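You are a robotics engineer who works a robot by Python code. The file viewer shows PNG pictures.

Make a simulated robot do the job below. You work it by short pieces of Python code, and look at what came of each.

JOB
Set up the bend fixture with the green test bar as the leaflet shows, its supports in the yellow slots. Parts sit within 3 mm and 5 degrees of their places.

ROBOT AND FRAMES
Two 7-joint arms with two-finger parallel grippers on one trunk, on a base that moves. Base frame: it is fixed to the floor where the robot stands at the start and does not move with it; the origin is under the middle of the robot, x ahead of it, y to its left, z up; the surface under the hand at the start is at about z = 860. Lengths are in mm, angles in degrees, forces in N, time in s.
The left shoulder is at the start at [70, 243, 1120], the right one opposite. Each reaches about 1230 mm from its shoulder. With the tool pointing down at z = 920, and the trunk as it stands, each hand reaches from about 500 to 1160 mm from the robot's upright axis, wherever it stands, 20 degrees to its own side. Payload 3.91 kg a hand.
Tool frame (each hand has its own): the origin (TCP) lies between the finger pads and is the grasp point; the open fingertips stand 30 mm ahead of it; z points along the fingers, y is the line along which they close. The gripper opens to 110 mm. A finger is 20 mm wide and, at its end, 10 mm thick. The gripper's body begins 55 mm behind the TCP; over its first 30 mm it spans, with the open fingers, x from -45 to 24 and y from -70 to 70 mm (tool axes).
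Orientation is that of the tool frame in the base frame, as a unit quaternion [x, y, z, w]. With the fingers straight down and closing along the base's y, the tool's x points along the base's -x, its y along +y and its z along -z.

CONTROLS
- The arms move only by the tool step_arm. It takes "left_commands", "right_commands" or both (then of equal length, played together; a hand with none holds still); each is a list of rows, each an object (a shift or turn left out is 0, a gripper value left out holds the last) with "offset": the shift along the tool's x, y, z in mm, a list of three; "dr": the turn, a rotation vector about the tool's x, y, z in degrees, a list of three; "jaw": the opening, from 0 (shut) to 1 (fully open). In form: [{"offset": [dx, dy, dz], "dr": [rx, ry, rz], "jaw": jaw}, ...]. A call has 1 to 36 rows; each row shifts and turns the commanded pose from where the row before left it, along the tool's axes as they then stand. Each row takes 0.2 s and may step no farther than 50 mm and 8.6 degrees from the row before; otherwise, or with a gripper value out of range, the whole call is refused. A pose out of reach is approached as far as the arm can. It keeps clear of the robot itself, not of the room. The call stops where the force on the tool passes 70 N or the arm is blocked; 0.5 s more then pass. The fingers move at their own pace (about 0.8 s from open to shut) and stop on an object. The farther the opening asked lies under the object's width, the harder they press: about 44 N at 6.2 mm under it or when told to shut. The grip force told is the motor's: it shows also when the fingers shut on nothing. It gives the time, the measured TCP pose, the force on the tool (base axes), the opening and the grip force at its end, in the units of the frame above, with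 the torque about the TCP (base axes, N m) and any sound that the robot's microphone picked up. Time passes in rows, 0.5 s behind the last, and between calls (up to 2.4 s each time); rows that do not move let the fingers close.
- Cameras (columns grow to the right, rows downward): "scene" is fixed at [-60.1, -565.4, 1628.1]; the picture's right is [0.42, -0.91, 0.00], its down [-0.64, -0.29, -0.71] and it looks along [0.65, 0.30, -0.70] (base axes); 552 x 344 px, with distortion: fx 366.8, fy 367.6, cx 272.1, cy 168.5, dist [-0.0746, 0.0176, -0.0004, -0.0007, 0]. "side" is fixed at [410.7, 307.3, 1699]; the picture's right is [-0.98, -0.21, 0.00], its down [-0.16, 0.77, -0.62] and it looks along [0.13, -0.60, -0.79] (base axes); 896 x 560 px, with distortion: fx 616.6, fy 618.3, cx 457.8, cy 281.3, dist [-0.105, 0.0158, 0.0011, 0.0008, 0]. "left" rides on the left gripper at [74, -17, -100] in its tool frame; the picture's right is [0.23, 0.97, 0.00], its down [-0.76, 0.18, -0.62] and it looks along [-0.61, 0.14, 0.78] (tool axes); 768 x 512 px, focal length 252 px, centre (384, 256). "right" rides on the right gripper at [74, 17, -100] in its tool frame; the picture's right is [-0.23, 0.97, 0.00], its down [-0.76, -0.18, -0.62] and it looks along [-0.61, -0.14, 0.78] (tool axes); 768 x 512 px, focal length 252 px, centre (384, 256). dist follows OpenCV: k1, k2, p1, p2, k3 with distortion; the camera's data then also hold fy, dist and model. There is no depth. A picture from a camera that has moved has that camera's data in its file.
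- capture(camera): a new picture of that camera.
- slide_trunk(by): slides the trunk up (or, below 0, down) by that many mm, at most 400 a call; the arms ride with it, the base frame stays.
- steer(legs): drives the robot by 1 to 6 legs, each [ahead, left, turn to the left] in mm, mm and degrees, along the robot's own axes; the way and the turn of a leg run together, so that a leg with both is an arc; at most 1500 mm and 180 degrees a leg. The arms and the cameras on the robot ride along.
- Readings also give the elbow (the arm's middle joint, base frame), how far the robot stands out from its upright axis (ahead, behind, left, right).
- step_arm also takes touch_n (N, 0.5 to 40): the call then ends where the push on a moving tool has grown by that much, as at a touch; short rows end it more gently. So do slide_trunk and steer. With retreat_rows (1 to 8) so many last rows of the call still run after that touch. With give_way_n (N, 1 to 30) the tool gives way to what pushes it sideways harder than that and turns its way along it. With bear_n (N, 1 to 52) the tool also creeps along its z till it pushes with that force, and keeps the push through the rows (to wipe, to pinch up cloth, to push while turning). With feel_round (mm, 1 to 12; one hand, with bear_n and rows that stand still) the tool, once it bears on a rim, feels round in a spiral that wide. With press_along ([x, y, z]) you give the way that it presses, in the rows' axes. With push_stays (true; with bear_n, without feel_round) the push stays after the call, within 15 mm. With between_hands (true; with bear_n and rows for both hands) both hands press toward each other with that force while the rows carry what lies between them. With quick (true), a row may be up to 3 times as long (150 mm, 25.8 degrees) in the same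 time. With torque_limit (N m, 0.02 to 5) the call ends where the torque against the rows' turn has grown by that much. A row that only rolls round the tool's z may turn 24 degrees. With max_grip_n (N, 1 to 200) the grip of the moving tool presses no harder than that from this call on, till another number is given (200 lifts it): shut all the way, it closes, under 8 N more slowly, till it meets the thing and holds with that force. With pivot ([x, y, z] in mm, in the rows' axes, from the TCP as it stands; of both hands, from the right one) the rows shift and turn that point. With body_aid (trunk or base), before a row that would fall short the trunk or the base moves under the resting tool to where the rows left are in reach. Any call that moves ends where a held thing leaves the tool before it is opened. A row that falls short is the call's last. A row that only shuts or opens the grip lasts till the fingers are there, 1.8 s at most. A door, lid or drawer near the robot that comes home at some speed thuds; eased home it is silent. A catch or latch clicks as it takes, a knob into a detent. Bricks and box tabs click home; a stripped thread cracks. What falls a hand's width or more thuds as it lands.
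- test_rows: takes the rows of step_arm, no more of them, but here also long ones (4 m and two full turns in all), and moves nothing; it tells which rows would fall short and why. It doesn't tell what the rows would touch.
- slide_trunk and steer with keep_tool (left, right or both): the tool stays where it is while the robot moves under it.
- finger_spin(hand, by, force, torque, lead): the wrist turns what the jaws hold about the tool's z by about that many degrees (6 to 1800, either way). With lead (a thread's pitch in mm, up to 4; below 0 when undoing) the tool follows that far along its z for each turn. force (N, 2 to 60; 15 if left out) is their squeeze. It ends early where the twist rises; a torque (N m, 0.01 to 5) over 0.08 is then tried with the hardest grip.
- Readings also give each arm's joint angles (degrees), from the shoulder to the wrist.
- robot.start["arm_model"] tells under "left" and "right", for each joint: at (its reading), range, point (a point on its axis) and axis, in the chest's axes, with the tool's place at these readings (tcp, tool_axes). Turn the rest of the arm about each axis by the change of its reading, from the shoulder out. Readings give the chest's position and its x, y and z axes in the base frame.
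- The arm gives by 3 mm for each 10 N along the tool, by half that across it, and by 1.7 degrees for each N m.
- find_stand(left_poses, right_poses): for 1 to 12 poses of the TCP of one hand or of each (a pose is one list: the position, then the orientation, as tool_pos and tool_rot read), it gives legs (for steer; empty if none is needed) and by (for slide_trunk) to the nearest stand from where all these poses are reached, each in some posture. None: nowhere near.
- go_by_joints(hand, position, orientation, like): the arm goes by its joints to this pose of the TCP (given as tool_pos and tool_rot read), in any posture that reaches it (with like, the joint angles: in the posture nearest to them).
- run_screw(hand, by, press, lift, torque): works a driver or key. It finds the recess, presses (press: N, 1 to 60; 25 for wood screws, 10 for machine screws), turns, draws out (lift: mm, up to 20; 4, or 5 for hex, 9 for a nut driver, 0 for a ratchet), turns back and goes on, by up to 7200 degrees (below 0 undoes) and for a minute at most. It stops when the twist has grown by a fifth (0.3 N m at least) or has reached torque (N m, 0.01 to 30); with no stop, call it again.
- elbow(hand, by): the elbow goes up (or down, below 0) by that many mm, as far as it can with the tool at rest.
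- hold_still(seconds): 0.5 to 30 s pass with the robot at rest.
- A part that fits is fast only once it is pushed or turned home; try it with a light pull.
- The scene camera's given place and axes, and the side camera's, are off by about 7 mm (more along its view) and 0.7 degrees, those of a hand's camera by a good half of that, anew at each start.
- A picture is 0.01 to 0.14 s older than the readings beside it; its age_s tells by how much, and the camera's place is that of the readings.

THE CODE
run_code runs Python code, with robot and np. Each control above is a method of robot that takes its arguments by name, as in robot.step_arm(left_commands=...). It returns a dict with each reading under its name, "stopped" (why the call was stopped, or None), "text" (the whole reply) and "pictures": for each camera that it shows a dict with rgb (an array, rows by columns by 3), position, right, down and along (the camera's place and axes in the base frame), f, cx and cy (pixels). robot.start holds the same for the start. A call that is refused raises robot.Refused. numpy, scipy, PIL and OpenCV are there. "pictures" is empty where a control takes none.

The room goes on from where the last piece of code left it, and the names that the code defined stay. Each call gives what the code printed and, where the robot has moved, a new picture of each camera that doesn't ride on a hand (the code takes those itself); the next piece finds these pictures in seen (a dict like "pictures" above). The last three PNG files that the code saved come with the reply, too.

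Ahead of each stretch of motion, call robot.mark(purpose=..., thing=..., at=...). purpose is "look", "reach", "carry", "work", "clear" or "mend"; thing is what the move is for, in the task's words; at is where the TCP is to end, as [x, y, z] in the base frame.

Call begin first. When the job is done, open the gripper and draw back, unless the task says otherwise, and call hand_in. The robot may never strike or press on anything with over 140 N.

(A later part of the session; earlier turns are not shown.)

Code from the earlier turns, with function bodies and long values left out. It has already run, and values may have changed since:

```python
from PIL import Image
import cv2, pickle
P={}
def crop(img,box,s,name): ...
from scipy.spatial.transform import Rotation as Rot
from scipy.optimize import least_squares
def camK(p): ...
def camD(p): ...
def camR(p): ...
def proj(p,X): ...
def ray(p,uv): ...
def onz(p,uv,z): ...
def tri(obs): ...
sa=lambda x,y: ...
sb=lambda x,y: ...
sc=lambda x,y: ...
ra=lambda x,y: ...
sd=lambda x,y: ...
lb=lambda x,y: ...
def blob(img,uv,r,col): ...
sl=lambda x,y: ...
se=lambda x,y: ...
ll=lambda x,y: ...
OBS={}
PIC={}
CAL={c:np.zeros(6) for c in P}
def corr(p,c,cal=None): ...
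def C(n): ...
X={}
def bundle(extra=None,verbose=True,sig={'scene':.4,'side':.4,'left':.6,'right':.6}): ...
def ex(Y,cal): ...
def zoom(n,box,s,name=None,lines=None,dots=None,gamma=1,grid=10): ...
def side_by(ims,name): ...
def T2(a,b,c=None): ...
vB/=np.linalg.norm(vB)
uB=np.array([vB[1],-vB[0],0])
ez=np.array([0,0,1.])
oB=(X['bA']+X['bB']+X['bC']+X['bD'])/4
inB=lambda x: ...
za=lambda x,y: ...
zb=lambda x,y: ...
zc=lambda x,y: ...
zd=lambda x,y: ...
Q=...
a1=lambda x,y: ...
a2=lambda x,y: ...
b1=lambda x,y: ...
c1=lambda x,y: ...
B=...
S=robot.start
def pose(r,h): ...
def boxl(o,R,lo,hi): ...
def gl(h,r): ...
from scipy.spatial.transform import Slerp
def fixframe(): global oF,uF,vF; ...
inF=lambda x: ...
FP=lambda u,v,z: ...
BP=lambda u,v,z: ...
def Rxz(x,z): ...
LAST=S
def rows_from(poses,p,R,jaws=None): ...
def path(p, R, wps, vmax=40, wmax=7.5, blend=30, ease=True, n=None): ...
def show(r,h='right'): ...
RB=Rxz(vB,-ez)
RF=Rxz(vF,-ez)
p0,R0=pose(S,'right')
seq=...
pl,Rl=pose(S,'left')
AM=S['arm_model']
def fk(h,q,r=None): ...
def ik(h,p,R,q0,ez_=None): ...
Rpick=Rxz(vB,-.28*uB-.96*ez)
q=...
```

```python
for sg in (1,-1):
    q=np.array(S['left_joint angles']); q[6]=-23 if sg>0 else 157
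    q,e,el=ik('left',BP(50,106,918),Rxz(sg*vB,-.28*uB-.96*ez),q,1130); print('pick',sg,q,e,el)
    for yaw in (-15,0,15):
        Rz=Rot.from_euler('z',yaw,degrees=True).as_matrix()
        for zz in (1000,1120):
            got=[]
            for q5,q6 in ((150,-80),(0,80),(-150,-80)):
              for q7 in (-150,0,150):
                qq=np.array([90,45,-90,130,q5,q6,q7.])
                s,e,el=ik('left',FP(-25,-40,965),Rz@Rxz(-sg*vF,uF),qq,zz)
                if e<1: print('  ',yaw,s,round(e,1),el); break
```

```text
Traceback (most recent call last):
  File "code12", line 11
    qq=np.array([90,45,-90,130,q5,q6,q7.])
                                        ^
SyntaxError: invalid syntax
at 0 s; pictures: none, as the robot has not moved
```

```python
for sg in (1,-1):
    q=np.array(S['left_joint angles']); q[6]=-23 if sg>0 else 157
    q,e,el=ik('left',BP(50,106,918),Rxz(sg*vB,-.28*uB-.96*ez),q,1130); print('pick',sg,q,e,el)
    for yaw in (-15,0,15):
        Rz=Rot.from_euler('z',yaw,degrees=True).as_matrix()
        for zz in (1000,1120):
            for q5,q6 in ((150,-80),(0,80),(-150,-80)):
              for q7 in (-150,0,150):
                qq=np.array([90.,45,-90,130,q5,q6,q7])
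                s,e,el=ik('left',FP(-25,-40,965),Rz@Rxz(-sg*vF,uF),qq,zz)
                if e<1: print('  ',yaw,s,round(e,1),el); break
```

```text
pick 1 [ 91.31 -11.16 -93.66  76.75 107.57 -91.67 -18.63] 0.0011520420104976674 [ 592.85  101.83 1129.69]
   -15 [  81.52   34.98 -104.18  137.12  -21.04  -74.36 -172.  ] 0.4 [ 526.95  523.41 1042.65]
   -15 [  81.51   34.98 -104.18  137.12  -21.04  -74.35 -172.  ] 0.4 [ 526.94  523.42 1042.63]
   -15 [  81.51   34.98 -104.18  137.12  -21.05  -74.36 -172.  ] 0.4 [ 526.94  523.41 1042.62]
   -15 [  91.83   31.96 -114.37  137.13  -20.31  -77.8  -162.74] 0.0 [ 546.58  500.48 1119.99]
   -15 [  91.78   31.98 -114.32  137.13  -20.31  -77.78 -162.79] 0.0 [ 546.5   500.63 1119.63]
   -15 [  91.81   31.97 -114.35  137.13  -20.32  -77.8  -162.76] 0.0 [ 546.55  500.53 1119.85]
   0 [  82.37   28.04 -105.16  136.14  -17.65  -95.18 -172.  ] 0.3 [ 558.11  465.44 1044.82]
   0 [  82.37   28.04 -105.16  136.14  -17.65  -95.17 -172.  ] 0.3 [ 558.1   465.46 1044.8 ]
   0 [  82.37   28.04 -105.16  136.14  -17.66  -95.18 -172.  ] 0.3 [ 558.11  465.45 1044.79]
   0 [  91.72   25.07 -113.81  136.15  -13.64  -97.74 -162.91] 0.0 [ 574.07  441.28 1120.26]
   0 [  91.66   25.1  -113.76  136.15  -13.67  -97.72 -162.98] 0.0 [ 573.98  441.5  1119.73]
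   0 [  91.64   25.1  -113.74  136.15  -13.68  -97.72 -162.99] 0.0 [ 573.96  441.55 1119.59]
   15 [  82.     21.57 -104.33  133.17  -14.2  -113.4  -172.  ] 0.3 [ 579.44  408.21 1039.12]
   15 [  82.     21.57 -104.33  133.17  -14.21 -113.4  -172.  ] 0.3 [ 579.44  408.22 1039.11]
   15 [  82.     21.57 -104.33  133.17  -14.21 -113.4  -172.  ] 0.3 [ 579.44  408.21 1039.1 ]
   15 [  91.05   18.81 -112.2   133.2    -6.68 -115.   -161.77] 0.3 [ 592.75  384.74 1115.6 ]
   15 [  91.     18.83 -112.16  133.2    -6.72 -115.   -161.83] 0.3 [ 592.71  384.87 1115.19]
   15 [  90.95   18.84 -112.12  133.2    -6.77 -115.   -161.88] 0.3 [ 592.67  385.01 1114.78]
pick -1 [ 91.31 -11.16 -93.66  76.75 107.57 -91.67 161.37] 0.0011521954053959893 [ 592.85  101.85 1129.69]
   -15 [ 75.41  35.95 -98.09 137.13 -21.03 -72.41   2.57] 0.0 [512.82 530.67 999.3 ]
   -15 [  81.5    34.97 -104.19  137.13  158.93   74.37 -172.  ] 0.4 [ 526.93  523.4  1042.5 ]
   -15 [ 75.52  35.94 -98.2  137.13 -21.04 -72.45   2.67] 0.0 [ 513.08  530.58 1000.03]
   -15 [  91.78   31.97 -114.35  137.15  159.66   77.8  -162.77] 0.0 [ 546.52  500.58 1119.62]
   -15 [  91.81   31.96 -114.38  137.15  159.66   77.81 -162.75] 0.0 [ 546.57  500.49 1119.83]
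   -15 [  91.79   31.97 -114.34  137.13  -20.32  -77.8    17.23] 0.0 [ 546.55  500.53 1119.7 ]
   0 [ 76.5   29.17 -99.67 136.15 -19.75 -93.36   2.51] 0.0 [544.63 474.54 999.58]
   0 [  82.36   28.03 -105.18  136.16  162.32   95.19 -172.  ] 0.3 [ 558.1   465.43 1044.69]
   0 [ 76.52  29.17 -99.69 136.15 -19.74 -93.37   2.54] 0.0 [544.69 474.51 999.74]
   0 [  91.62   25.11 -113.72  136.15  -13.69  -97.71   16.98] 0.0 [ 573.95  441.58 1119.36]
   0 [  87.21   26.7  -109.79  136.15  164.     96.55 -167.4 ] 0.8 [ 567.24  454.63 1083.25]
   0 [  91.63   25.1  -113.73  136.15  -13.69  -97.72   16.99] 0.0 [ 573.96  441.54 1119.44]
   15 [  77.18   22.53 -100.09  133.17  -17.85 -112.04    2.81] 0.0 [568.85 416.37 999.78]
   15 [  77.18   22.54 -100.09  133.17  -17.86 -112.04    2.81] 0.0 [568.85 416.38 999.76]
   15 [  77.14   22.54 -100.06  133.17  -17.88 -112.03    2.77] 0.0 [568.76 416.42 999.46]
   15 [  90.96   18.84 -112.13  133.19   -6.75 -115.     18.13] 0.3 [ 592.7   384.92 1114.88]
   15 [  90.98   18.83 -112.14  133.19   -6.74 -115.     18.15] 0.3 [ 592.71  384.87 1115.03]
   15 [  90.93   18.85 -112.1   133.19   -6.78 -115.     18.1 ] 0.3 [ 592.67  385.01 1114.62]
at 0 s; pictures: none, as the robot has not moved
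```

```python
bb=X['holeL']-X['holeR']; bb[2]=0; bb/=np.linalg.norm(bb); ub=np.cross(bb,ez)
th=np.radians(16); wb=np.sin(th)*ub+np.cos(th)*ez; nb=-np.cos(th)*ub+np.sin(th)*ez
cb=(X['holeL']+X['holeR'])/2-10*nb
Rpick=Rxz(-bb,-wb); gp=cb-40*bb+26*wb
print(gp,inB(gp))
pl,Rl=pose(S,'left')
full=path(pl,Rl,[(gp+125*wb,Rpick),(gp+55*wb,Rpick)],blend=50)
print(len(full)); print(robot.test_rows(left_commands=rows_from(full+[(gp,Rpick)],pl,Rl))['text'])
CMD={'left':(pl,Rl),'right':pose(S,'right')}
READ={'left':S,'right':S,'side':S,'scene':S}
def run(h,poses,jaws=None,**kw):
    global LAST
    p,R=CMD[h]
    r=robot.step_arm(**{h+'_commands':rows_from(poses,p,R,jaws)},**kw); LAST=r
    pm,Rm=pose(r,h); print('miss',pm-poses[-1][0],np.degrees(Rot.from_matrix(Rm@poses[-1][1].T).as_rotvec()))
    CMD[h]=poses[-1] if r['stopped'] is None else (pm,Rm)
    show(r,h); return r
def snap(n,c):
    r=robot.capture(camera=c); PIC[n]=(r['pictures'][c],c); READ[n]=LAST; Image.fromarray(PIC[n][0]['rgb']).save(n+'.png'); return r
k=8
robot.mark(purpose='reach',thing='red loading beam',at=gp.tolist())
r=run('left',full[:k],jaws=np.linspace(1,.6,k+1)[1:])
print(r['text']); print(r['pictures'].keys())
snap('L1','left')
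```

```text
[ 571.84 -455.66  915.02] [ 46.08  25.92 915.02]
17
every row is in reach
miss [-1.02 -2.05 -0.07] [-0.13 -0.16 -0.05]
t 2.9 stopped None pos [ 693.2 -259.9 1076.6] B [ 108.09  247.75 1076.6 ] F [ 113.86 -211.24 1076.6 ] 
 open 65.9 grip 0.0 F [-0.1, 0.3, 0.1] T [-0.05, 0.0, -0.02] 
 q [99.2, 1.4, -84.8, 82.8, 104.6, -102.0, 121.4] elbow [606.4, 220.5, 1210.9] chest [9.1, -7.6, 1120.7]
time: 2.9
left_tool_pos: [693.2, -259.9, 1076.6]
left_tool_rot: [-0.326, 0.942, 0.062, -0.045]
left_ft_force: [-0.1, 0.3, 0.1]
left_wrist_torque: [-0.05, 0.0, -0.02]
left_opening: 65.9
left_grasp_force: 0.0
left_joint angles: [99.2, 1.4, -84.8, 82.8, 104.6, -102.0, 121.4]
left_elbow: [606.4, 220.5, 1210.9]
right_tool_pos: [539.4, -635.1, 1149.8]
right_tool_rot: [0.0, 1.0, 0.001, -0.002]
right_ft_force: [0.4, 0.1, 0.3]
right_wrist_torque: [0.01, 0.0, 0.0]
right_opening: 110.1
right_grasp_force: 0.0
right_joint angles: [41.6, 90.2, -15.5, 112.5, -79.6, 113.8, -155.5]
right_elbow: [101.7, -784.9, 1140.3]
left joints allow a turn about the tool's z of: [290.0, -50.0]
trunk travel left (down, up): [-565.0, 375.0]
robot x, y, heading: [-0.1, -2.5, 0.1]
stands out: [770.0, 270.0, 309.0, 868.0]
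chest position: [9.1, -7.6, 1120.7]
chest axes: [[1.0, -0.0001, -0.0081], [0.0002, 1.0, 0.0058], [0.0081, -0.0058, 1.0]]
dict_keys([])
at 3 s; pictures: scene, side, L1.png
```

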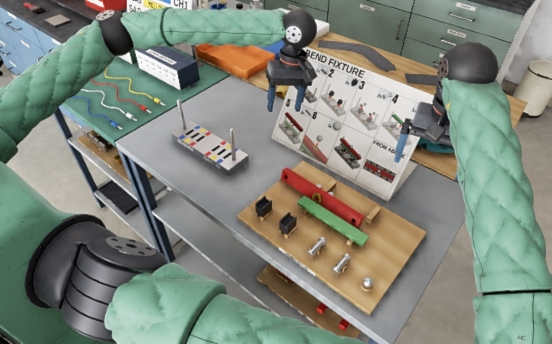

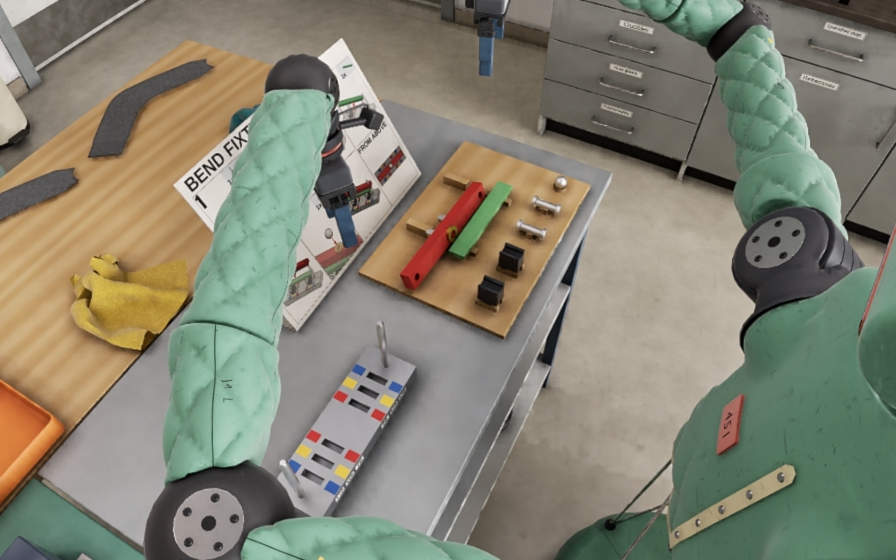

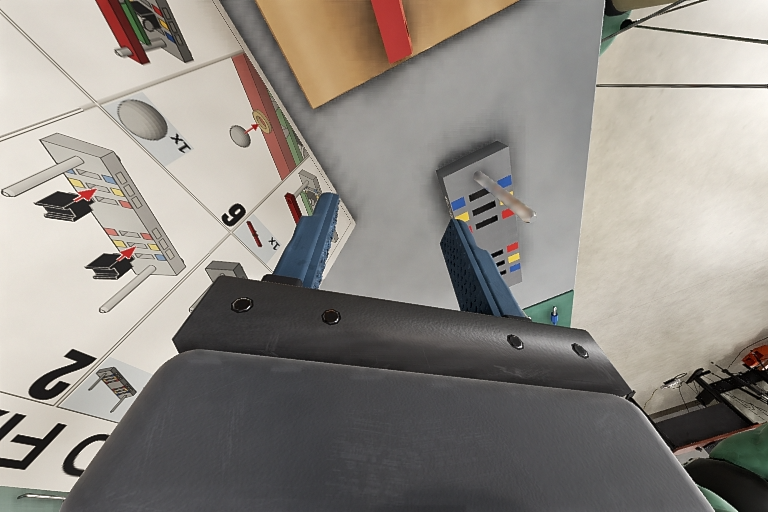

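```python
for c in('side','scene'): PIC[c+'1']=(seen[c],c); READ[c+'1']=LAST
zoom('L1',(0,0,320,330),4,'a.png',grid=0).rotate(180).save('a.png')
ps=path(*CMD['left'],[(gp+125*wb,Rpick),(gp+50*wb,Rpick)],blend=50)
r=run('left',ps,jaws=np.linspace(.6,34/110,len(ps)+1)[1:])
snap('L2','left')
print(PIC['L2'][0]['position'])
```

```text
miss [-0.76  1.17  1.91] [-0.21 -0.18  0.17]
t 5.8 stopped None pos [ 584.2 -458.7  965. ] B [ 58.8   26.45 965.  ] F [  60.31 -431.55  965.  ] 
 open 33.9 grip 0.0 F [0.1, 0.8, -0.1] T [0.02, 0.01, 0.01] 
 q [94.3, -19.0, -90.7, 68.8, 109.0, -94.4, 160.6] elbow [565.6, 29.0, 1158.1] chest [8.8, -8.4, 1119.6]
[ 605.3 -542.7 1057.1]
at 6 s; pictures: scene, side, a.png, L2.png
```

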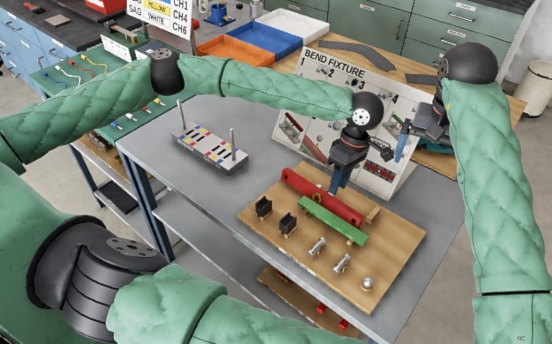

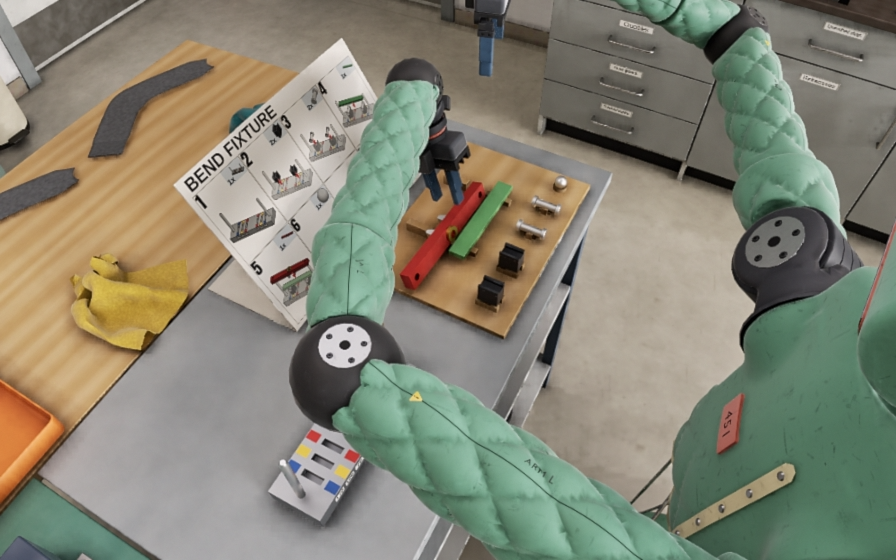

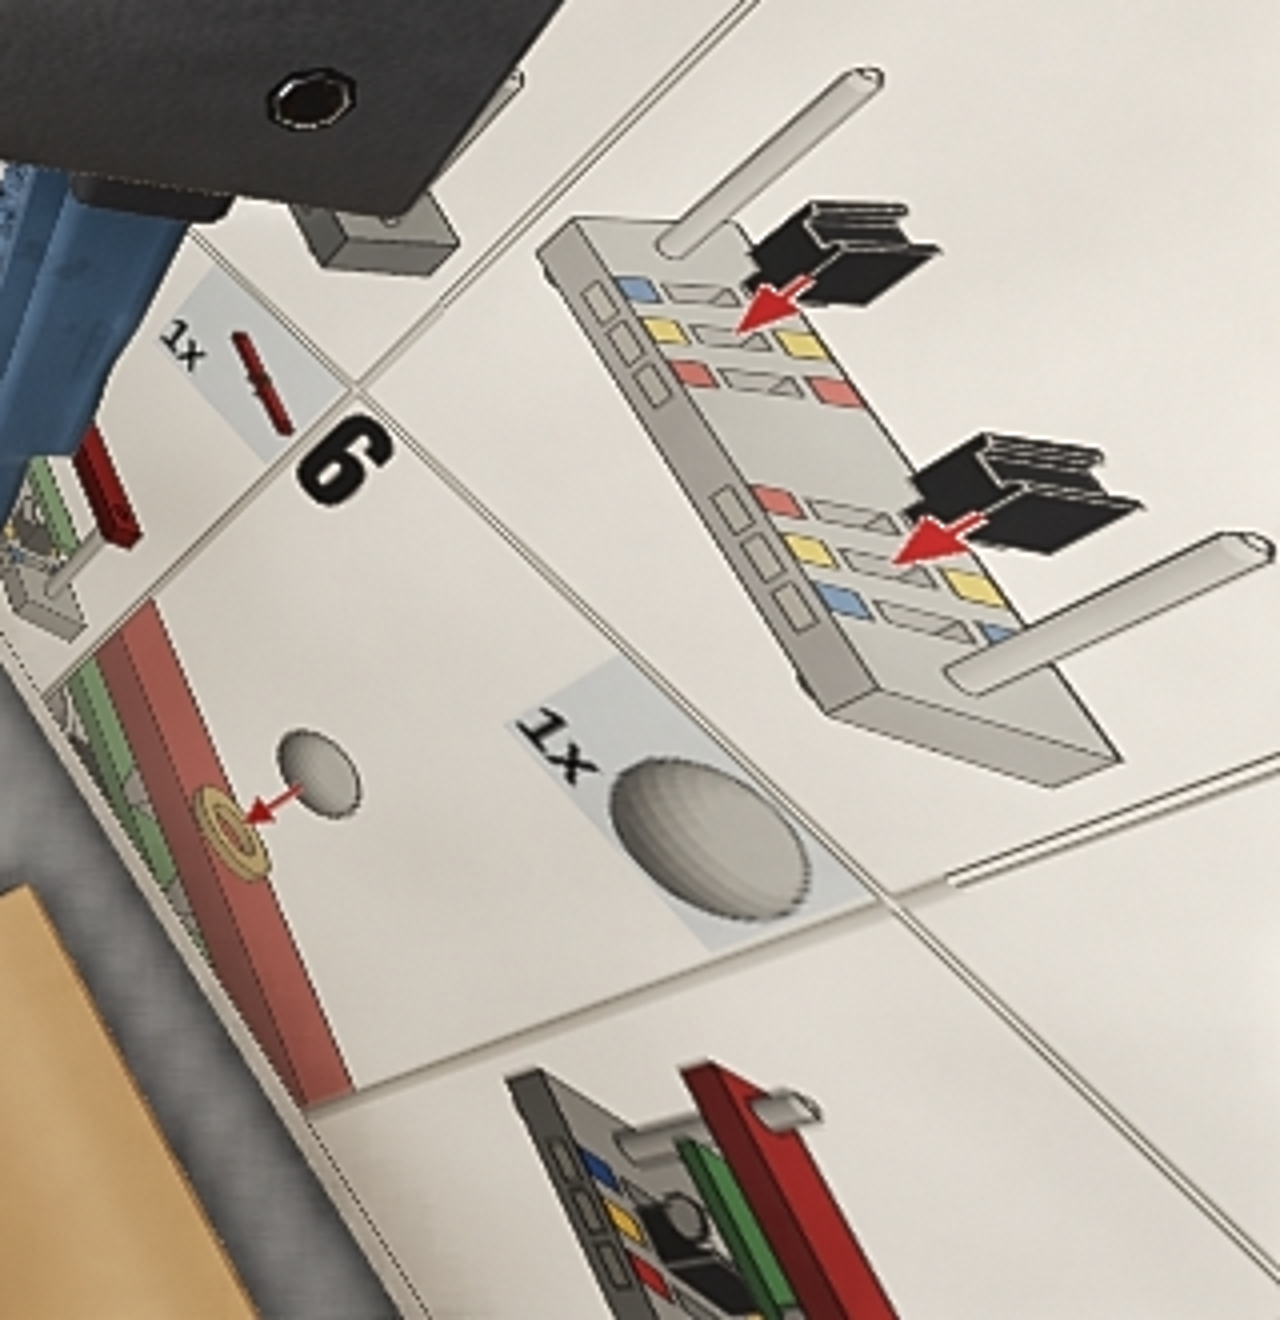

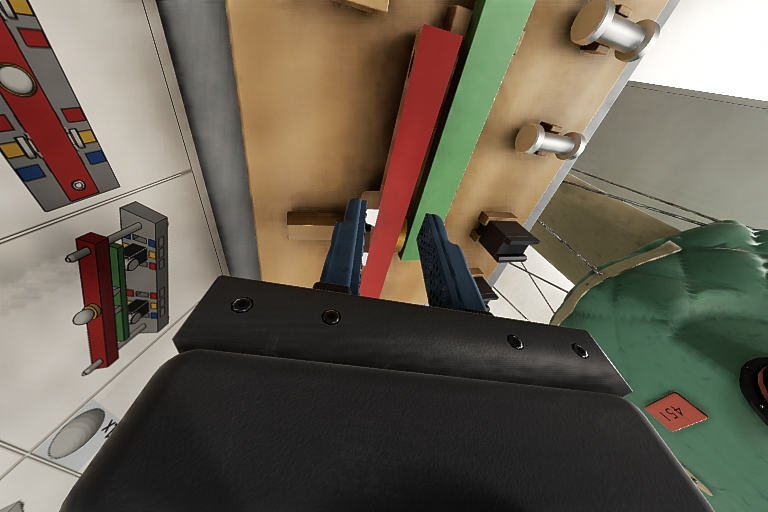

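```python
for c in('side','scene'): PIC[c+'2']=(seen[c],c); READ[c+'2']=LAST
for n in ['left','L1','L2','right']:
    p,c=PIC[n]; o,R=pose(READ[n],c); print(n,R.T@(p['position']-o),R.T@p['along']*100,R.T@p['right']*100)
Rb=np.stack([bb,np.cross(nb,bb),nb],1)
beaml=boxl(cb,Rb,(-128.5,-16,-10),(128.5,16,10))
zoom('L2',(270,0,670,330),4,'a.png',lines=beaml+gl('left',LAST)[12:],dots=[X[k] for k in X if k[0] in 'grsn'],grid=20,gamma=.8)
zoom('L1',(290,20,560,300),5,'b.png',lines=beaml,dots=[X[k] for k in X],grid=20)
side_by([zoom('side2',(400,130,500,240),8,lines=gl('left',LAST)[12:]),zoom('scene2',(310,130,385,210),10,lines=gl('left',LAST)[12:])],'c.png')
```

```text
left [  71.77  -17.14 -101.63] [-60.57  14.4   78.25] [23.03 97.3  -0.09]
L1 [  70.47  -16.49 -101.07] [-60.83  14.07  78.1 ] [22.6  97.42  0.07]
L2 [  73.9   -18.87 -100.83] [-60.71  14.2   78.19] [22.79 97.37 -0.  ]
right [  73.7    16.4  -100.02] [-60.57 -14.25  78.28] [-22.8   97.36   0.07]
at 6 s; pictures: a.png, b.png, c.png
```

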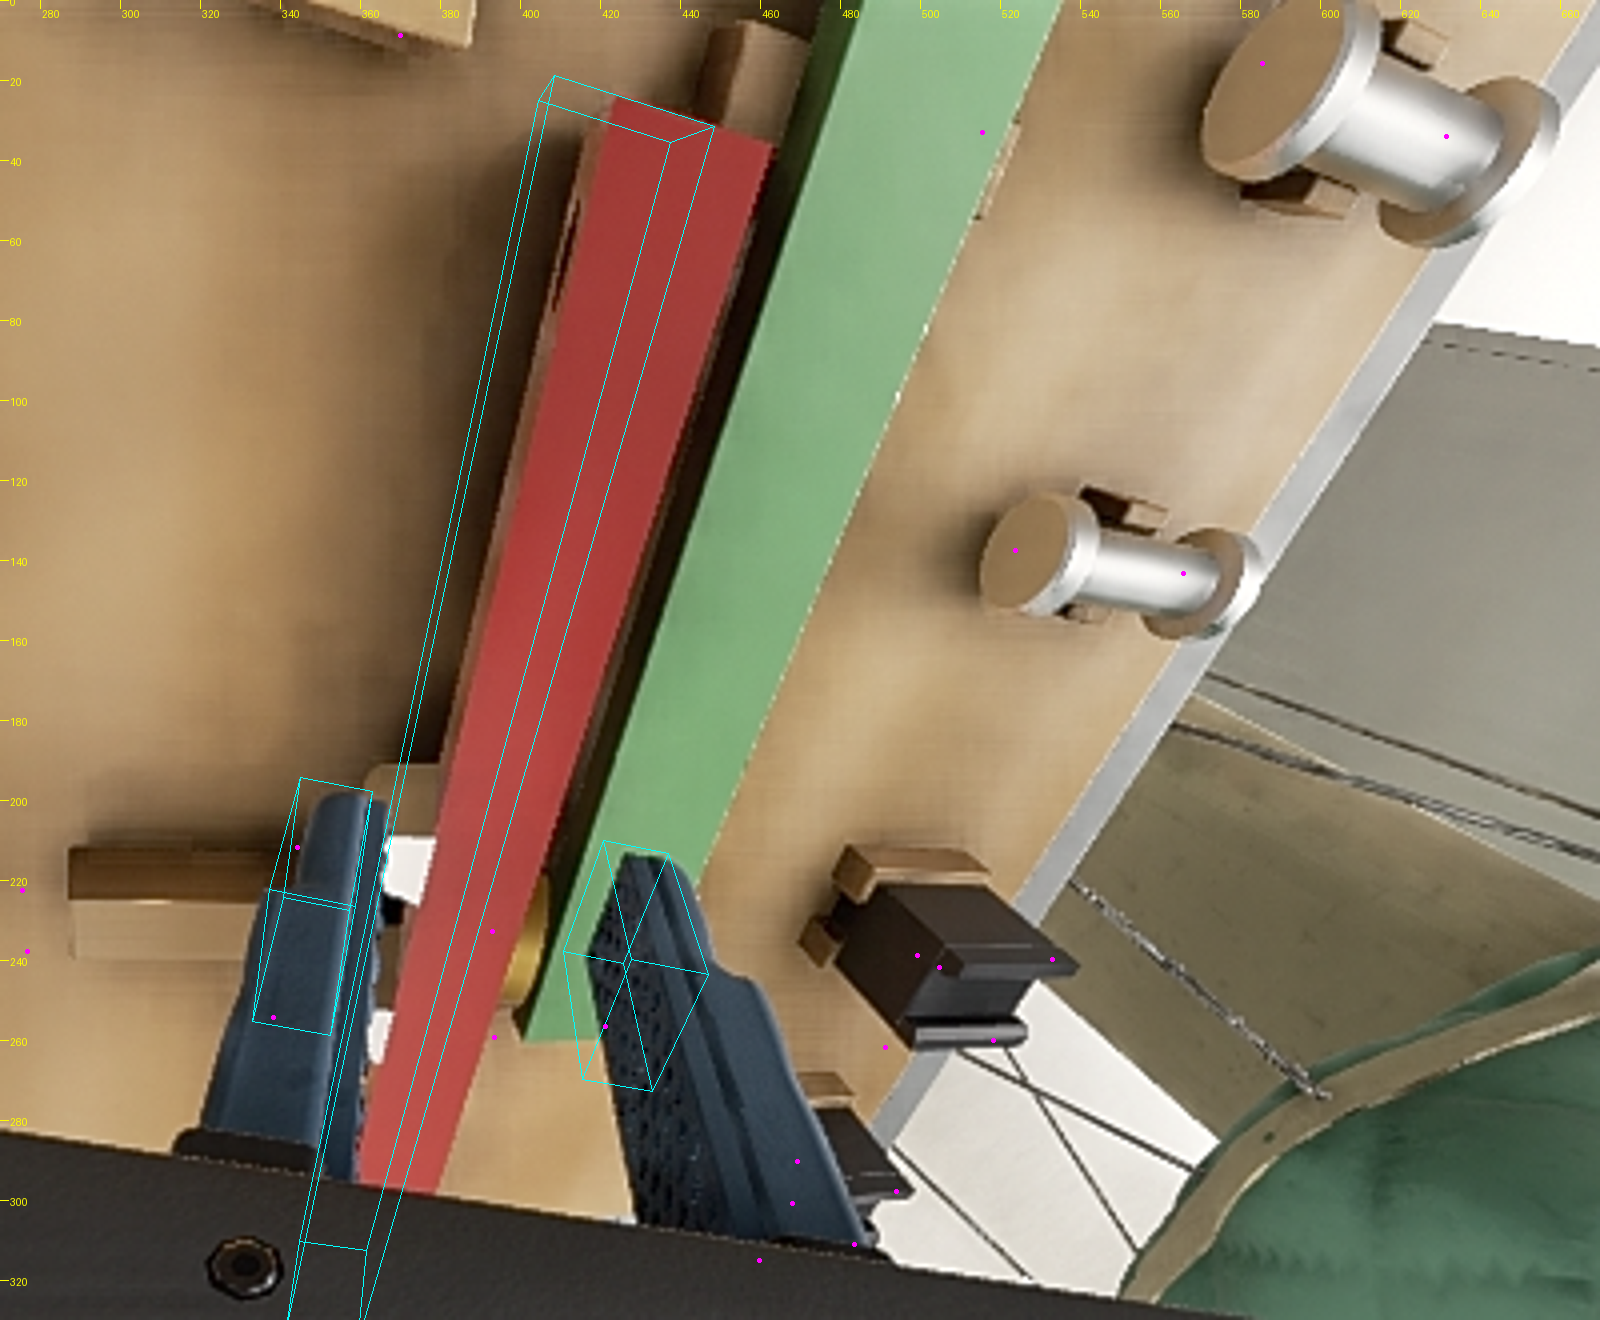

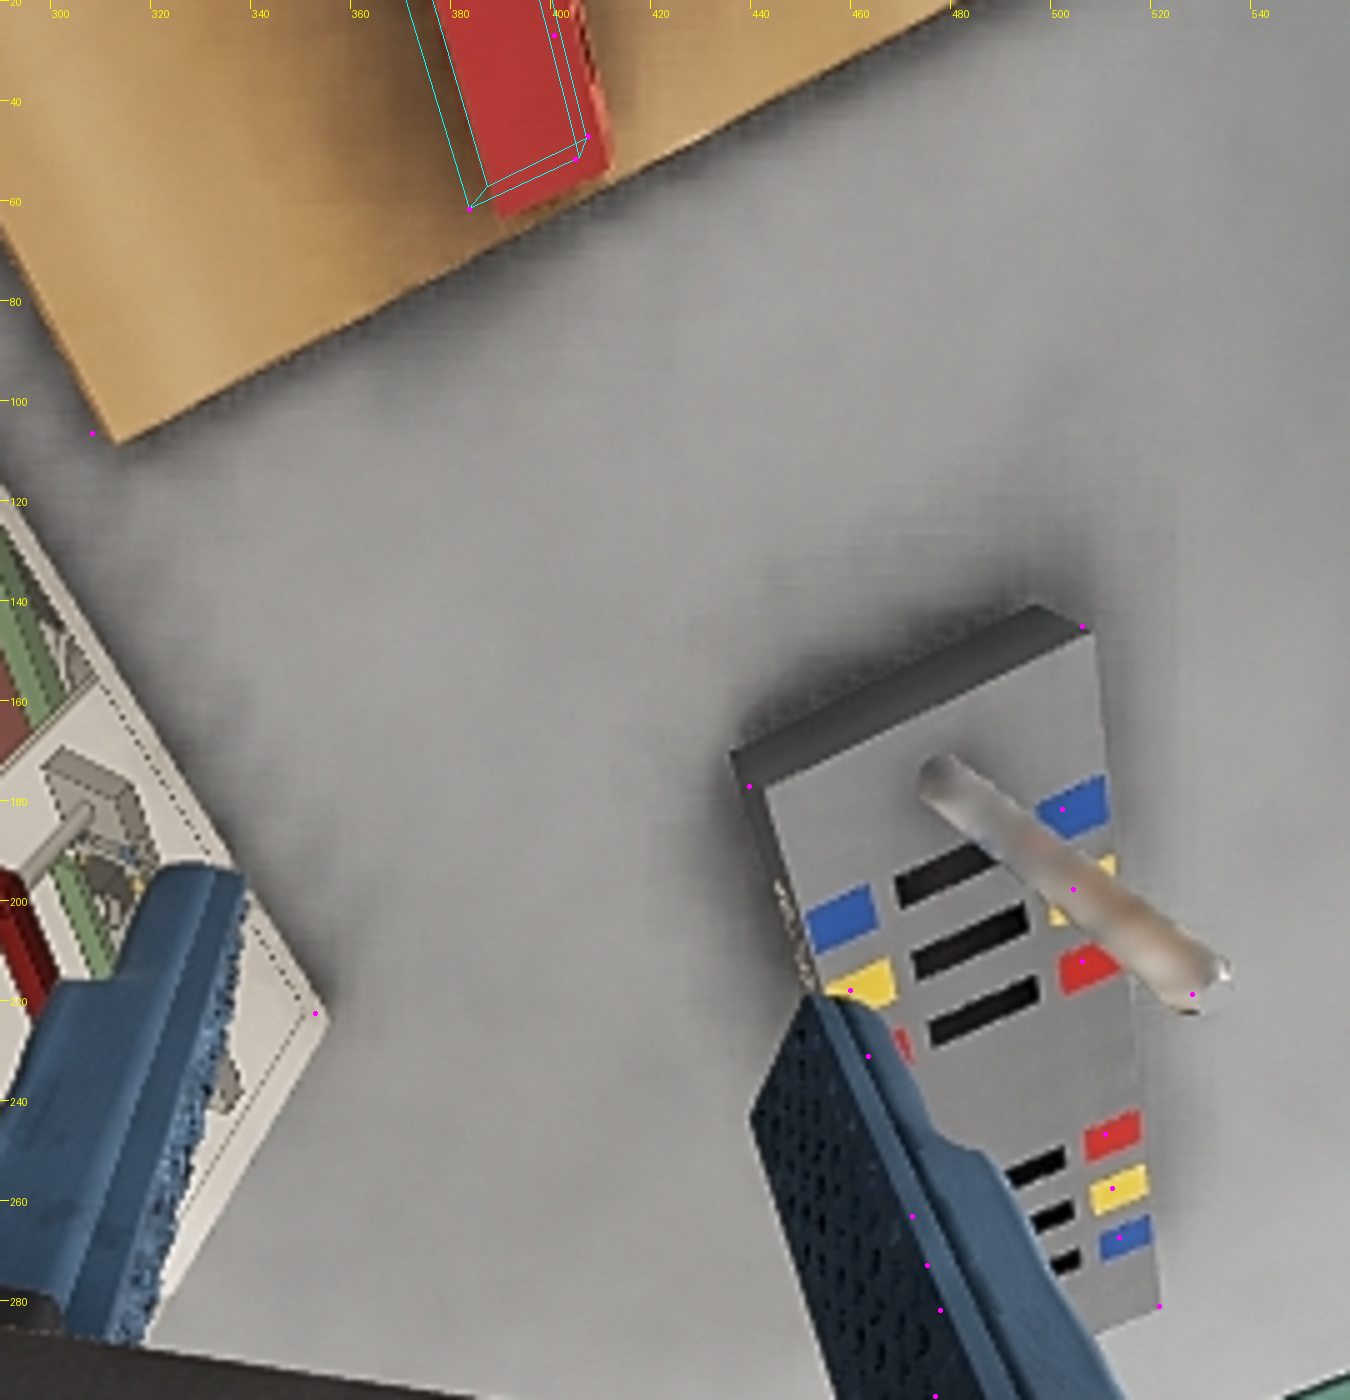

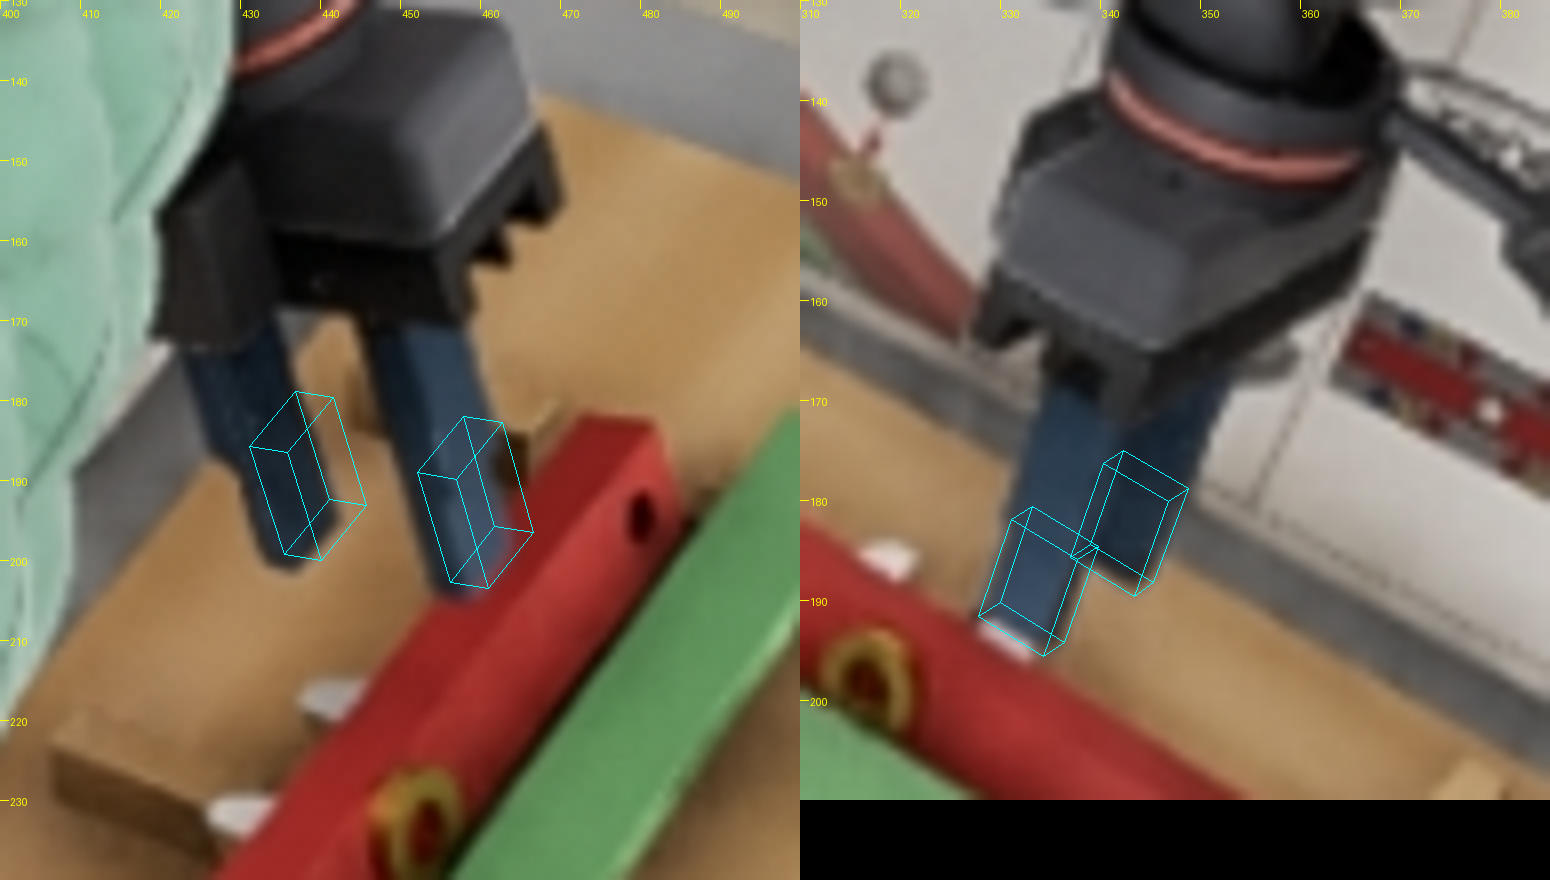

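```python
r=robot.capture(camera='left'); print([k for k in r]); print(r.get('left_tool_pos'),r['pictures']['left']['position'],r['text'][:300])
side_by([zoom('left',(255,175,315,235),9,gamma=.6),zoom('L1',(300,185,360,245),9,gamma=.6),zoom('L2',(330,190,390,250),9,gamma=.6)],'a.png')
side_by([zoom('left',(460,215,520,275),9,gamma=.6),zoom('L1',(425,208,485,268),9,gamma=.6),zoom('L2',(405,203,465,263),9,gamma=.6)],'b.png')
side_by([zoom('right',(260,218,320,278),9,gamma=.6),zoom('right',(470,178,530,238),9,gamma=.6)],'c.png')
```

```text
['stopped', 'text', 'taken', 'pictures']
None [ 605.3 -542.7 1057.1] taken
at 6 s; pictures: a.png, b.png, c.png
```

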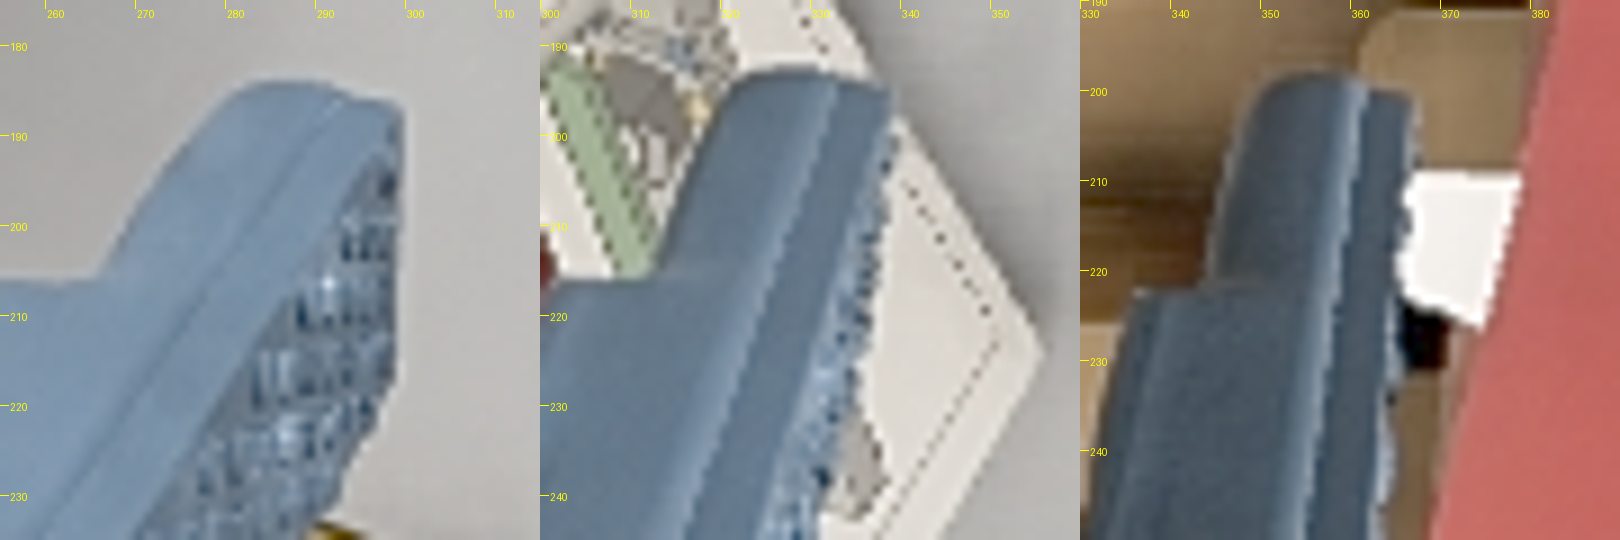

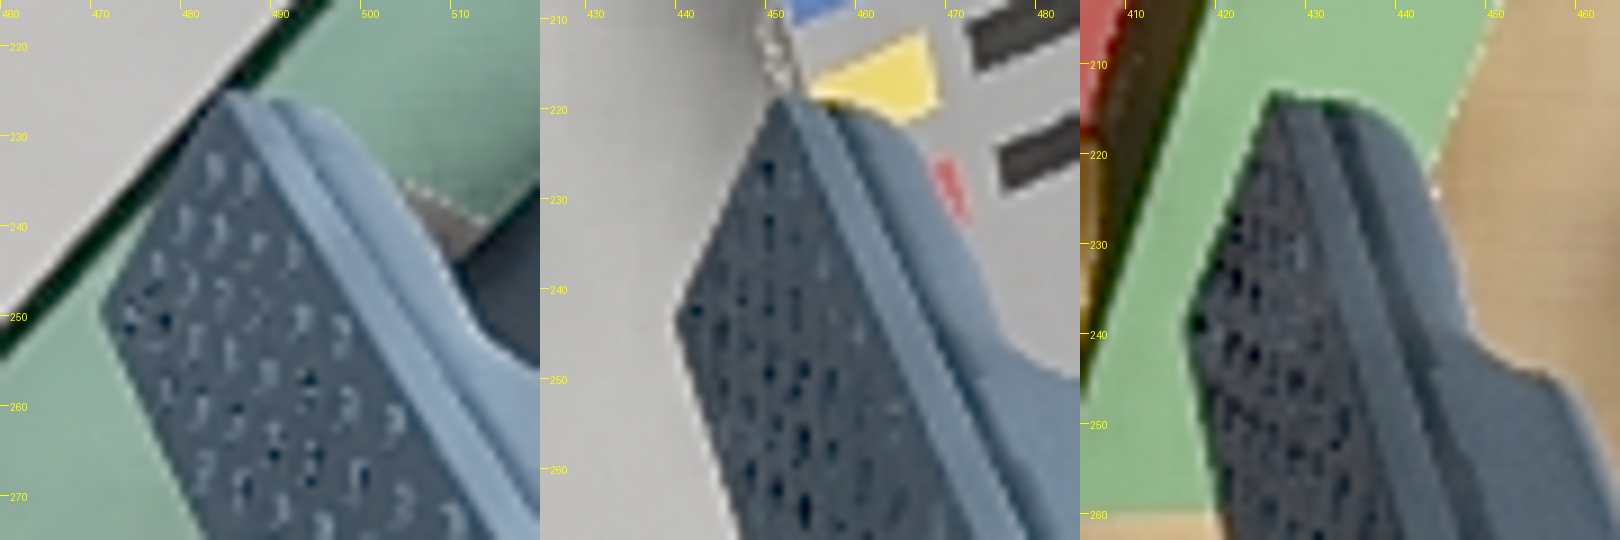

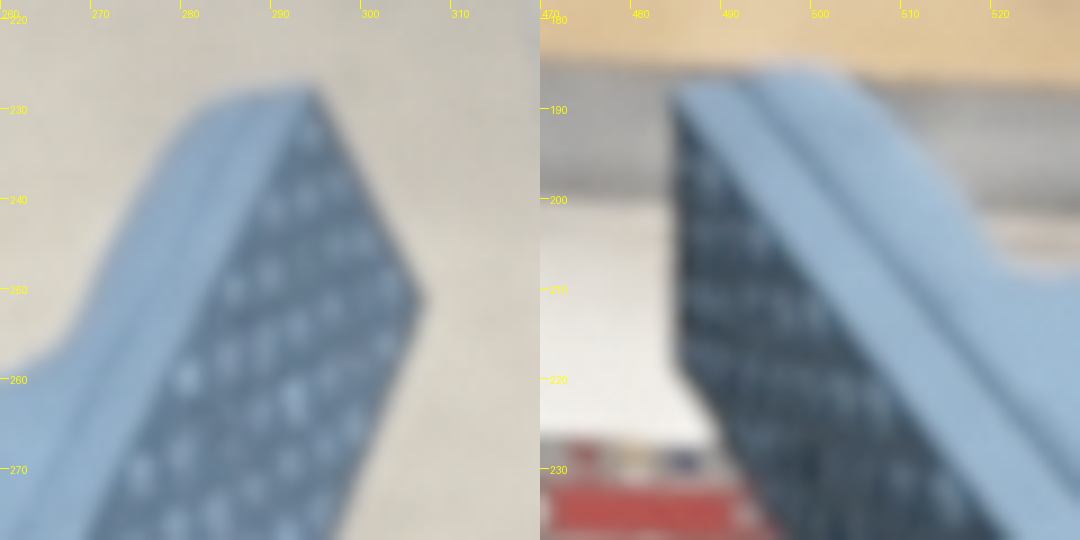

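```python
NOM={'left':{'position':np.array([74,-17,-100.]),'right':np.array([.228,.9737,0]),'along':np.array([-.607,.142,.782])},
     'right':{'position':np.array([74,17,-100.]),'right':np.array([-.228,.9737,0]),'along':np.array([-.607,-.142,.782])}}
for h in NOM: NOM[h].update(down=np.cross(NOM[h]['along'],NOM[h]['right']),f=252.2,cx=384.,cy=256.)
pad={'left':[(1,-55,(299.7,186.6)),(-1,-55,(298.9,217)),(1,55,(485,224.6)),(-1,55,(470.9,249.3)),(1,-33,(339.2,194.6)),(1,33,(451.3,218.2)),(-1,33,(439.7,243.3)),(1,-17,(366.9,200.4)),(1,17,(426.1,213)),(-1,17,(416.4,239))],
     'right':[(1,-55,(294.6,227.1)),(-1,-55,(307.7,251.3)),(1,55,(484.4,187.3)),(-1,55,(484.7,218.3))]}
scr={'left':[(-1,0,(242,304.7)),(-1,1,(331.2,316.8)),(1,1,(515.5,342)),(1,0,(580.2,350.6))],'right':[(-1,0,(214,360)),(-1,1,(282.5,351)),(1,1,(477.3,325)),(1,0,(570.5,312.3))]}
def dark(img,uv,r=15):
    u,v=map(int,uv); s=img[v-r:v+r+1,u-r:u+r+1].astype(float).mean(2); m=(s<.55*np.median(s)).astype(np.uint8)
    m=cv2.morphologyEx(m,cv2.MORPH_CLOSE,np.ones((5,5))); n,l=cv2.connectedComponents(m); pts_=np.argwhere(l==l[r,r])[:,::-1]
    M=cv2.moments(cv2.convexHull(pts_.astype(np.int32))); return (u-r+M['m10']/M['m00']+.5,v-r+M['m01']/M['m00']+.5)
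for h in scr: print([np.round(dark(P[h]['rgb'],s[2]),1) for s in scr[h]])
def f(x):
    cal={'left':x[:6],'right':x[6:12]}; hw,zt,sx,sz,y0,y1,dy=x[12:]; r=[]
    for h in cal:
        p=corr(NOM[h],h,cal); r.append(cal[h]/[2.5,2.5,4,.3,.3,.3])
        for a,y,uv in pad[h]: r.append((proj(p,[a*hw,y+np.sign(y)*dy,zt])[0]-uv)/.4)
        for a,i,uv in scr[h]: r.append((proj(p,[sx,a*(y0,y1)[i],sz])[0]-uv)/.5)
    r.append([(zt-29.7)/.3,dy/.3]); return np.concatenate(r)
s=least_squares(f,np.r_[np.zeros(12),9,30,24,-62,42,22,0]); print(s.x,np.abs(s.fun).max(),np.sqrt(np.diag(np.linalg.inv(s.jac.T@s.jac))))
HE={h:corr(NOM[h],h,{h:s.x[6*i:6*i+6]}) for i,h in enumerate(['left','right'])}
HEx=s.x.copy(); hef=f
for h in HE: print(h,HE[h]['position'])
```

```text
[array([242.1, 305. ]), array([331.4, 317.2]), array([515. , 342.4]), array([580.1, 351.3])]
[array([214.5, 360.5]), array([281.4, 350.7]), array([475.9, 324.6]), array([570.7, 312.7])]
[ -6.41  -0.07  -3.63  -0.08  -0.16  -0.41  -3.04  -1.7   -1.52   0.08  -0.29   0.15   9.68  29.71  23.47 -63.89  45.39  24.94   0.6 ] 2.5621611840858884 [0.44 0.56 0.6  0.2  0.16 0.08 0.3  0.56 0.58 0.2  0.12 0.08 0.08 0.3  0.6  0.59 0.45 0.26 0.16]
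left [  74.8   -23.76 -102.79]
right [  76.91   14.56 -100.13]
at 6 s; pictures: none, as the robot has not moved
```

```python
def toolprior(n):
    p,h=PIC[n]; o,R=pose(READ[n],h); R2=camR(p).T@camR(NOM[h]); o2=p['position']-R2@NOM[h]['position']
    return (o+o2)/2,Rot.from_matrix([R,R2]).mean().as_matrix()
DP={}
def tool(n,e=None):
    o,R=toolprior(n); e=DP.get(n,np.zeros(6)) if e is None else e
    return o+e[:3],Rot.from_rotvec(np.radians(e[3:])).as_matrix()@R
def camat(h,o,R,he=None):
    q=dict((he or HE)[h]); q['position']=o+R@q['position']
    for k in('right','down','along'): q[k]=R@q[k]
    return q
def C(n):
    p,c=PIC[n]
    return camat(c,*tool(n)) if c in HE else corr(p,c)
def add(n,d):
    for k,uv in d.items(): OBS[k]=[o for o in OBS.get(k,[]) if o[0]!=n]+[(n,np.array(uv,float))]
for k,o in B.items():
    if k not in('ring','noseL','noseR','grR_n','Rnear'): OBS[k]=[(c,np.array(uv)) for c,uv in o.items()]
for k,(a,b) in Q.items():
    if k[0]=='s' or k=='ball': OBS[k]=[('side',np.array(a)),('scene',np.array(b))]
l1=lambda x,y:(290+x/5,20+y/5); l2=lambda x,y:(270+x/4,y/4)
add('L1',{'bA':l1(116,446),'Lfar':l1(496,219),'cRf':l1(765,789),'cRn':l1(1093,633),'lBL':l1(331,1022),'cLn':l1(1162,1305)})
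add('L1',{k:blob(PIC['L1'][0]['rgb'],l1(*v),12,k[0]) for k,v in {'bRf':(842,918),'bRn':(1075,806),'rLn':(1113,1135),'yLn':(1119,1189),'bLn':(1126,1238)}.items()})
add('L2',{'Rfar':l2(616,95),'Rridge':l2(776,147),'g1':l2(523,1043),'restL_fR':l2(69,902),'restL_fL':l2(72,957),'s2Rf':l2(961,977),'s2Rn':l2(1081,968),'s2Lf':l2(920,1049),'s2Ln':l2(1026,1040)})
OBS['s2Rf']=OBS['s2Rf'][:2];OBS['s2Rn']=OBS['s2Rn'][:2];OBS['s2Lf']=OBS['s2Lf'][:2];OBS['s2Ln']=OBS['s2Ln'][:2]
def bundle(extra=None,verbose=False):
    global HEx,HE
    names=[k for k in OBS if len(OBS[k])>=2]; byp={}
    for i,k in enumerate(names):
        for n,uv in OBS[k]: byp.setdefault(n,[]).append((i,uv))
    hp=[n for n in byp if PIC[n][1] in HE]; pri={n:toolprior(n) for n in hp}
    x0=np.concatenate([CAL['scene'],CAL['side'],HEx]+[DP.get(n,np.zeros(6)) for n in hp]+[tri([(C(n),uv) for n,uv in OBS[k]])[0] for k in names]); m=31+6*len(hp)
    def f(x):
        cal={'scene':x[:6],'side':x[6:12]}; he={h:corr(NOM[h],h,{h:x[12+6*i:18+6*i]}) for i,h in enumerate(['left','right'])}
        Y=x[m:].reshape(-1,3); r=[hef(x[12:31])]+[cal[c]/[5,5,8,.5,.5,.5] for c in cal]
        for n,l in byp.items():
            c=PIC[n][1]
            if n in hp:
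                e=x[31+6*hp.index(n):][:6]; r.append(e/[.8,.8,.8,.12,.12,.12]); p=camat(c,pri[n][0]+e[:3],Rot.from_rotvec(np.radians(e[3:])).as_matrix()@pri[n][1],he)
            else: p=corr(PIC[n][0],c,cal)
            r.append(((proj(p,Y[[i for i,_ in l]])-np.array([uv for _,uv in l]))/.4).ravel())
        if extra: r.append(np.array(extra(dict(zip(names,Y)),cal)))
        return np.concatenate(r)
    s=least_squares(f,x0,loss='soft_l1',f_scale=2,max_nfev=25); x=s.x
    CAL['scene'],CAL['side'],HEx=x[:6],x[6:12],x[12:31]; HE={h:corr(NOM[h],h,{h:HEx[6*i:6*i+6]}) for i,h in enumerate(['left','right'])}
    for i,n in enumerate(hp): DP[n]=x[31+6*i:37+6*i]
    for k,y in zip(names,x[m:].reshape(-1,3)):
        X[k]=y; e=[(n,np.round(proj(C(n),y)[0]-uv,1).tolist()) for n,uv in OBS[k]]
        if verbose or max(np.abs(a[1]).max() for a in e)>1: print(k,y,e)
    print(CAL['scene'],CAL['side'],HEx); print(DP)
def boardframe():
    global oB,uB,vB
    vB=(X['bA']-X['bB']+X['bD']-X['bC']); vB[2]=0; vB/=np.linalg.norm(vB); uB=np.cross(vB,ez); oB=(X['bA']+X['bB']+X['bC']+X['bD'])/4
    print('board',oB,np.degrees(np.arctan2(uB[1],uB[0])))
bundle(ex); boardframe(); fixframe()
o,R=tool('L2')
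for k in ['Rfar','Rridge','Lfar','Lridge','Lnear','holeL','holeR','g1','g4','pL','pR']: print(k,X[k],inB(X[k]),'tool',R.T@(X[k]-o))
print(o,CMD['left'][0],inF(X['pL']),inF(X['pR']))
```

```text
lBL [ 770.8  -182.18  865.55] [('side', [-0.1, 0.2]), ('scene', [-0.2, -1.1]), ('left', [-0.0, -0.1]), ('right', [-0.1, 0.1]), ('L1', [0.0, -0.2])]
[ 1.77  1.09 -4.31  0.05 -0.05  0.31] [ 1.46 -2.73 -1.25  0.04 -0.46 -0.02] [ -6.73  -0.08  -4.09  -0.05  -0.27  -0.43  -2.87  -1.74  -1.99   0.12  -0.23   0.15   9.71  29.7   23.21 -63.91  45.85  25.2    0.74]
{'right': array([-0.02,  0.86, -0.17, -0.05,  0.01,  0.  ]), 'L1': array([-0.35, -0.11,  0.27,  0.05,  0.06, -0.08]), 'L2': array([ 0.32, -0.64, -0.37,  0.03, -0.01,  0.08]), 'left': array([ 0.1 ,  0.06,  0.21, -0.03, -0.  , -0.02])}
board [ 517.37 -469.03  870.77] -16.2765178704741
fixture [635.12 -30.22 889.79] -15.19804350107988 [32.13 60.1 ] 0.5823401902028991
Rfar [ 549.19 -543.63  906.39] [ 51.45 -62.7  906.39] tool [90.97 -6.98 58.89]
Rridge [ 531.08 -537.81  912.9 ] [ 32.44 -62.19 912.9 ] tool [90.89 13.1  57.78]
Lfar [ 626.54 -299.75  906.1 ] [ 57.35 193.09 906.1 ] tool [-164.88   -7.12   58.63]
Lridge [ 608.71 -293.95  911.14] [ 38.6  193.66 911.14] tool [-165.03   12.3    58.87]
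Lnear [ 599.33 -291.23  880.68] [ 28.84 193.64 880.68] tool [-164.85   13.42   90.84]
holeL [ 599.17 -307.79  896.35] [ 33.33 177.7  896.35] tool [-148.98   13.     74.47]
holeR [ 530.6  -521.21  897.02] [ 27.32 -46.38 897.02] tool [75.18 14.05 74.52]
g1 [ 560.08 -378.15  893.42] [ 15.53  99.2  893.42] tool [-70.11  27.61  81.8 ]
g4 [ 504.45 -569.3   892.51] [ 15.7  -99.88 892.51] tool [128.91  22.83  81.8 ]
pL [ 663.42   78.21 1001.55] [ -13.18  566.24 1001.55] tool [-536.19   94.86  -12.52]
pR [ 605.87 -138.6  1001.28] [  -7.66  341.99 1001.28] tool [-312.11   84.55  -14.69]
[ 585.5  -459.59  964.78] [ 584.96 -459.87  963.09] [  -1.12  112.06 1001.55] [   0.18 -112.25 1001.28]
at 6 s; pictures: none, as the robot has not moved
```

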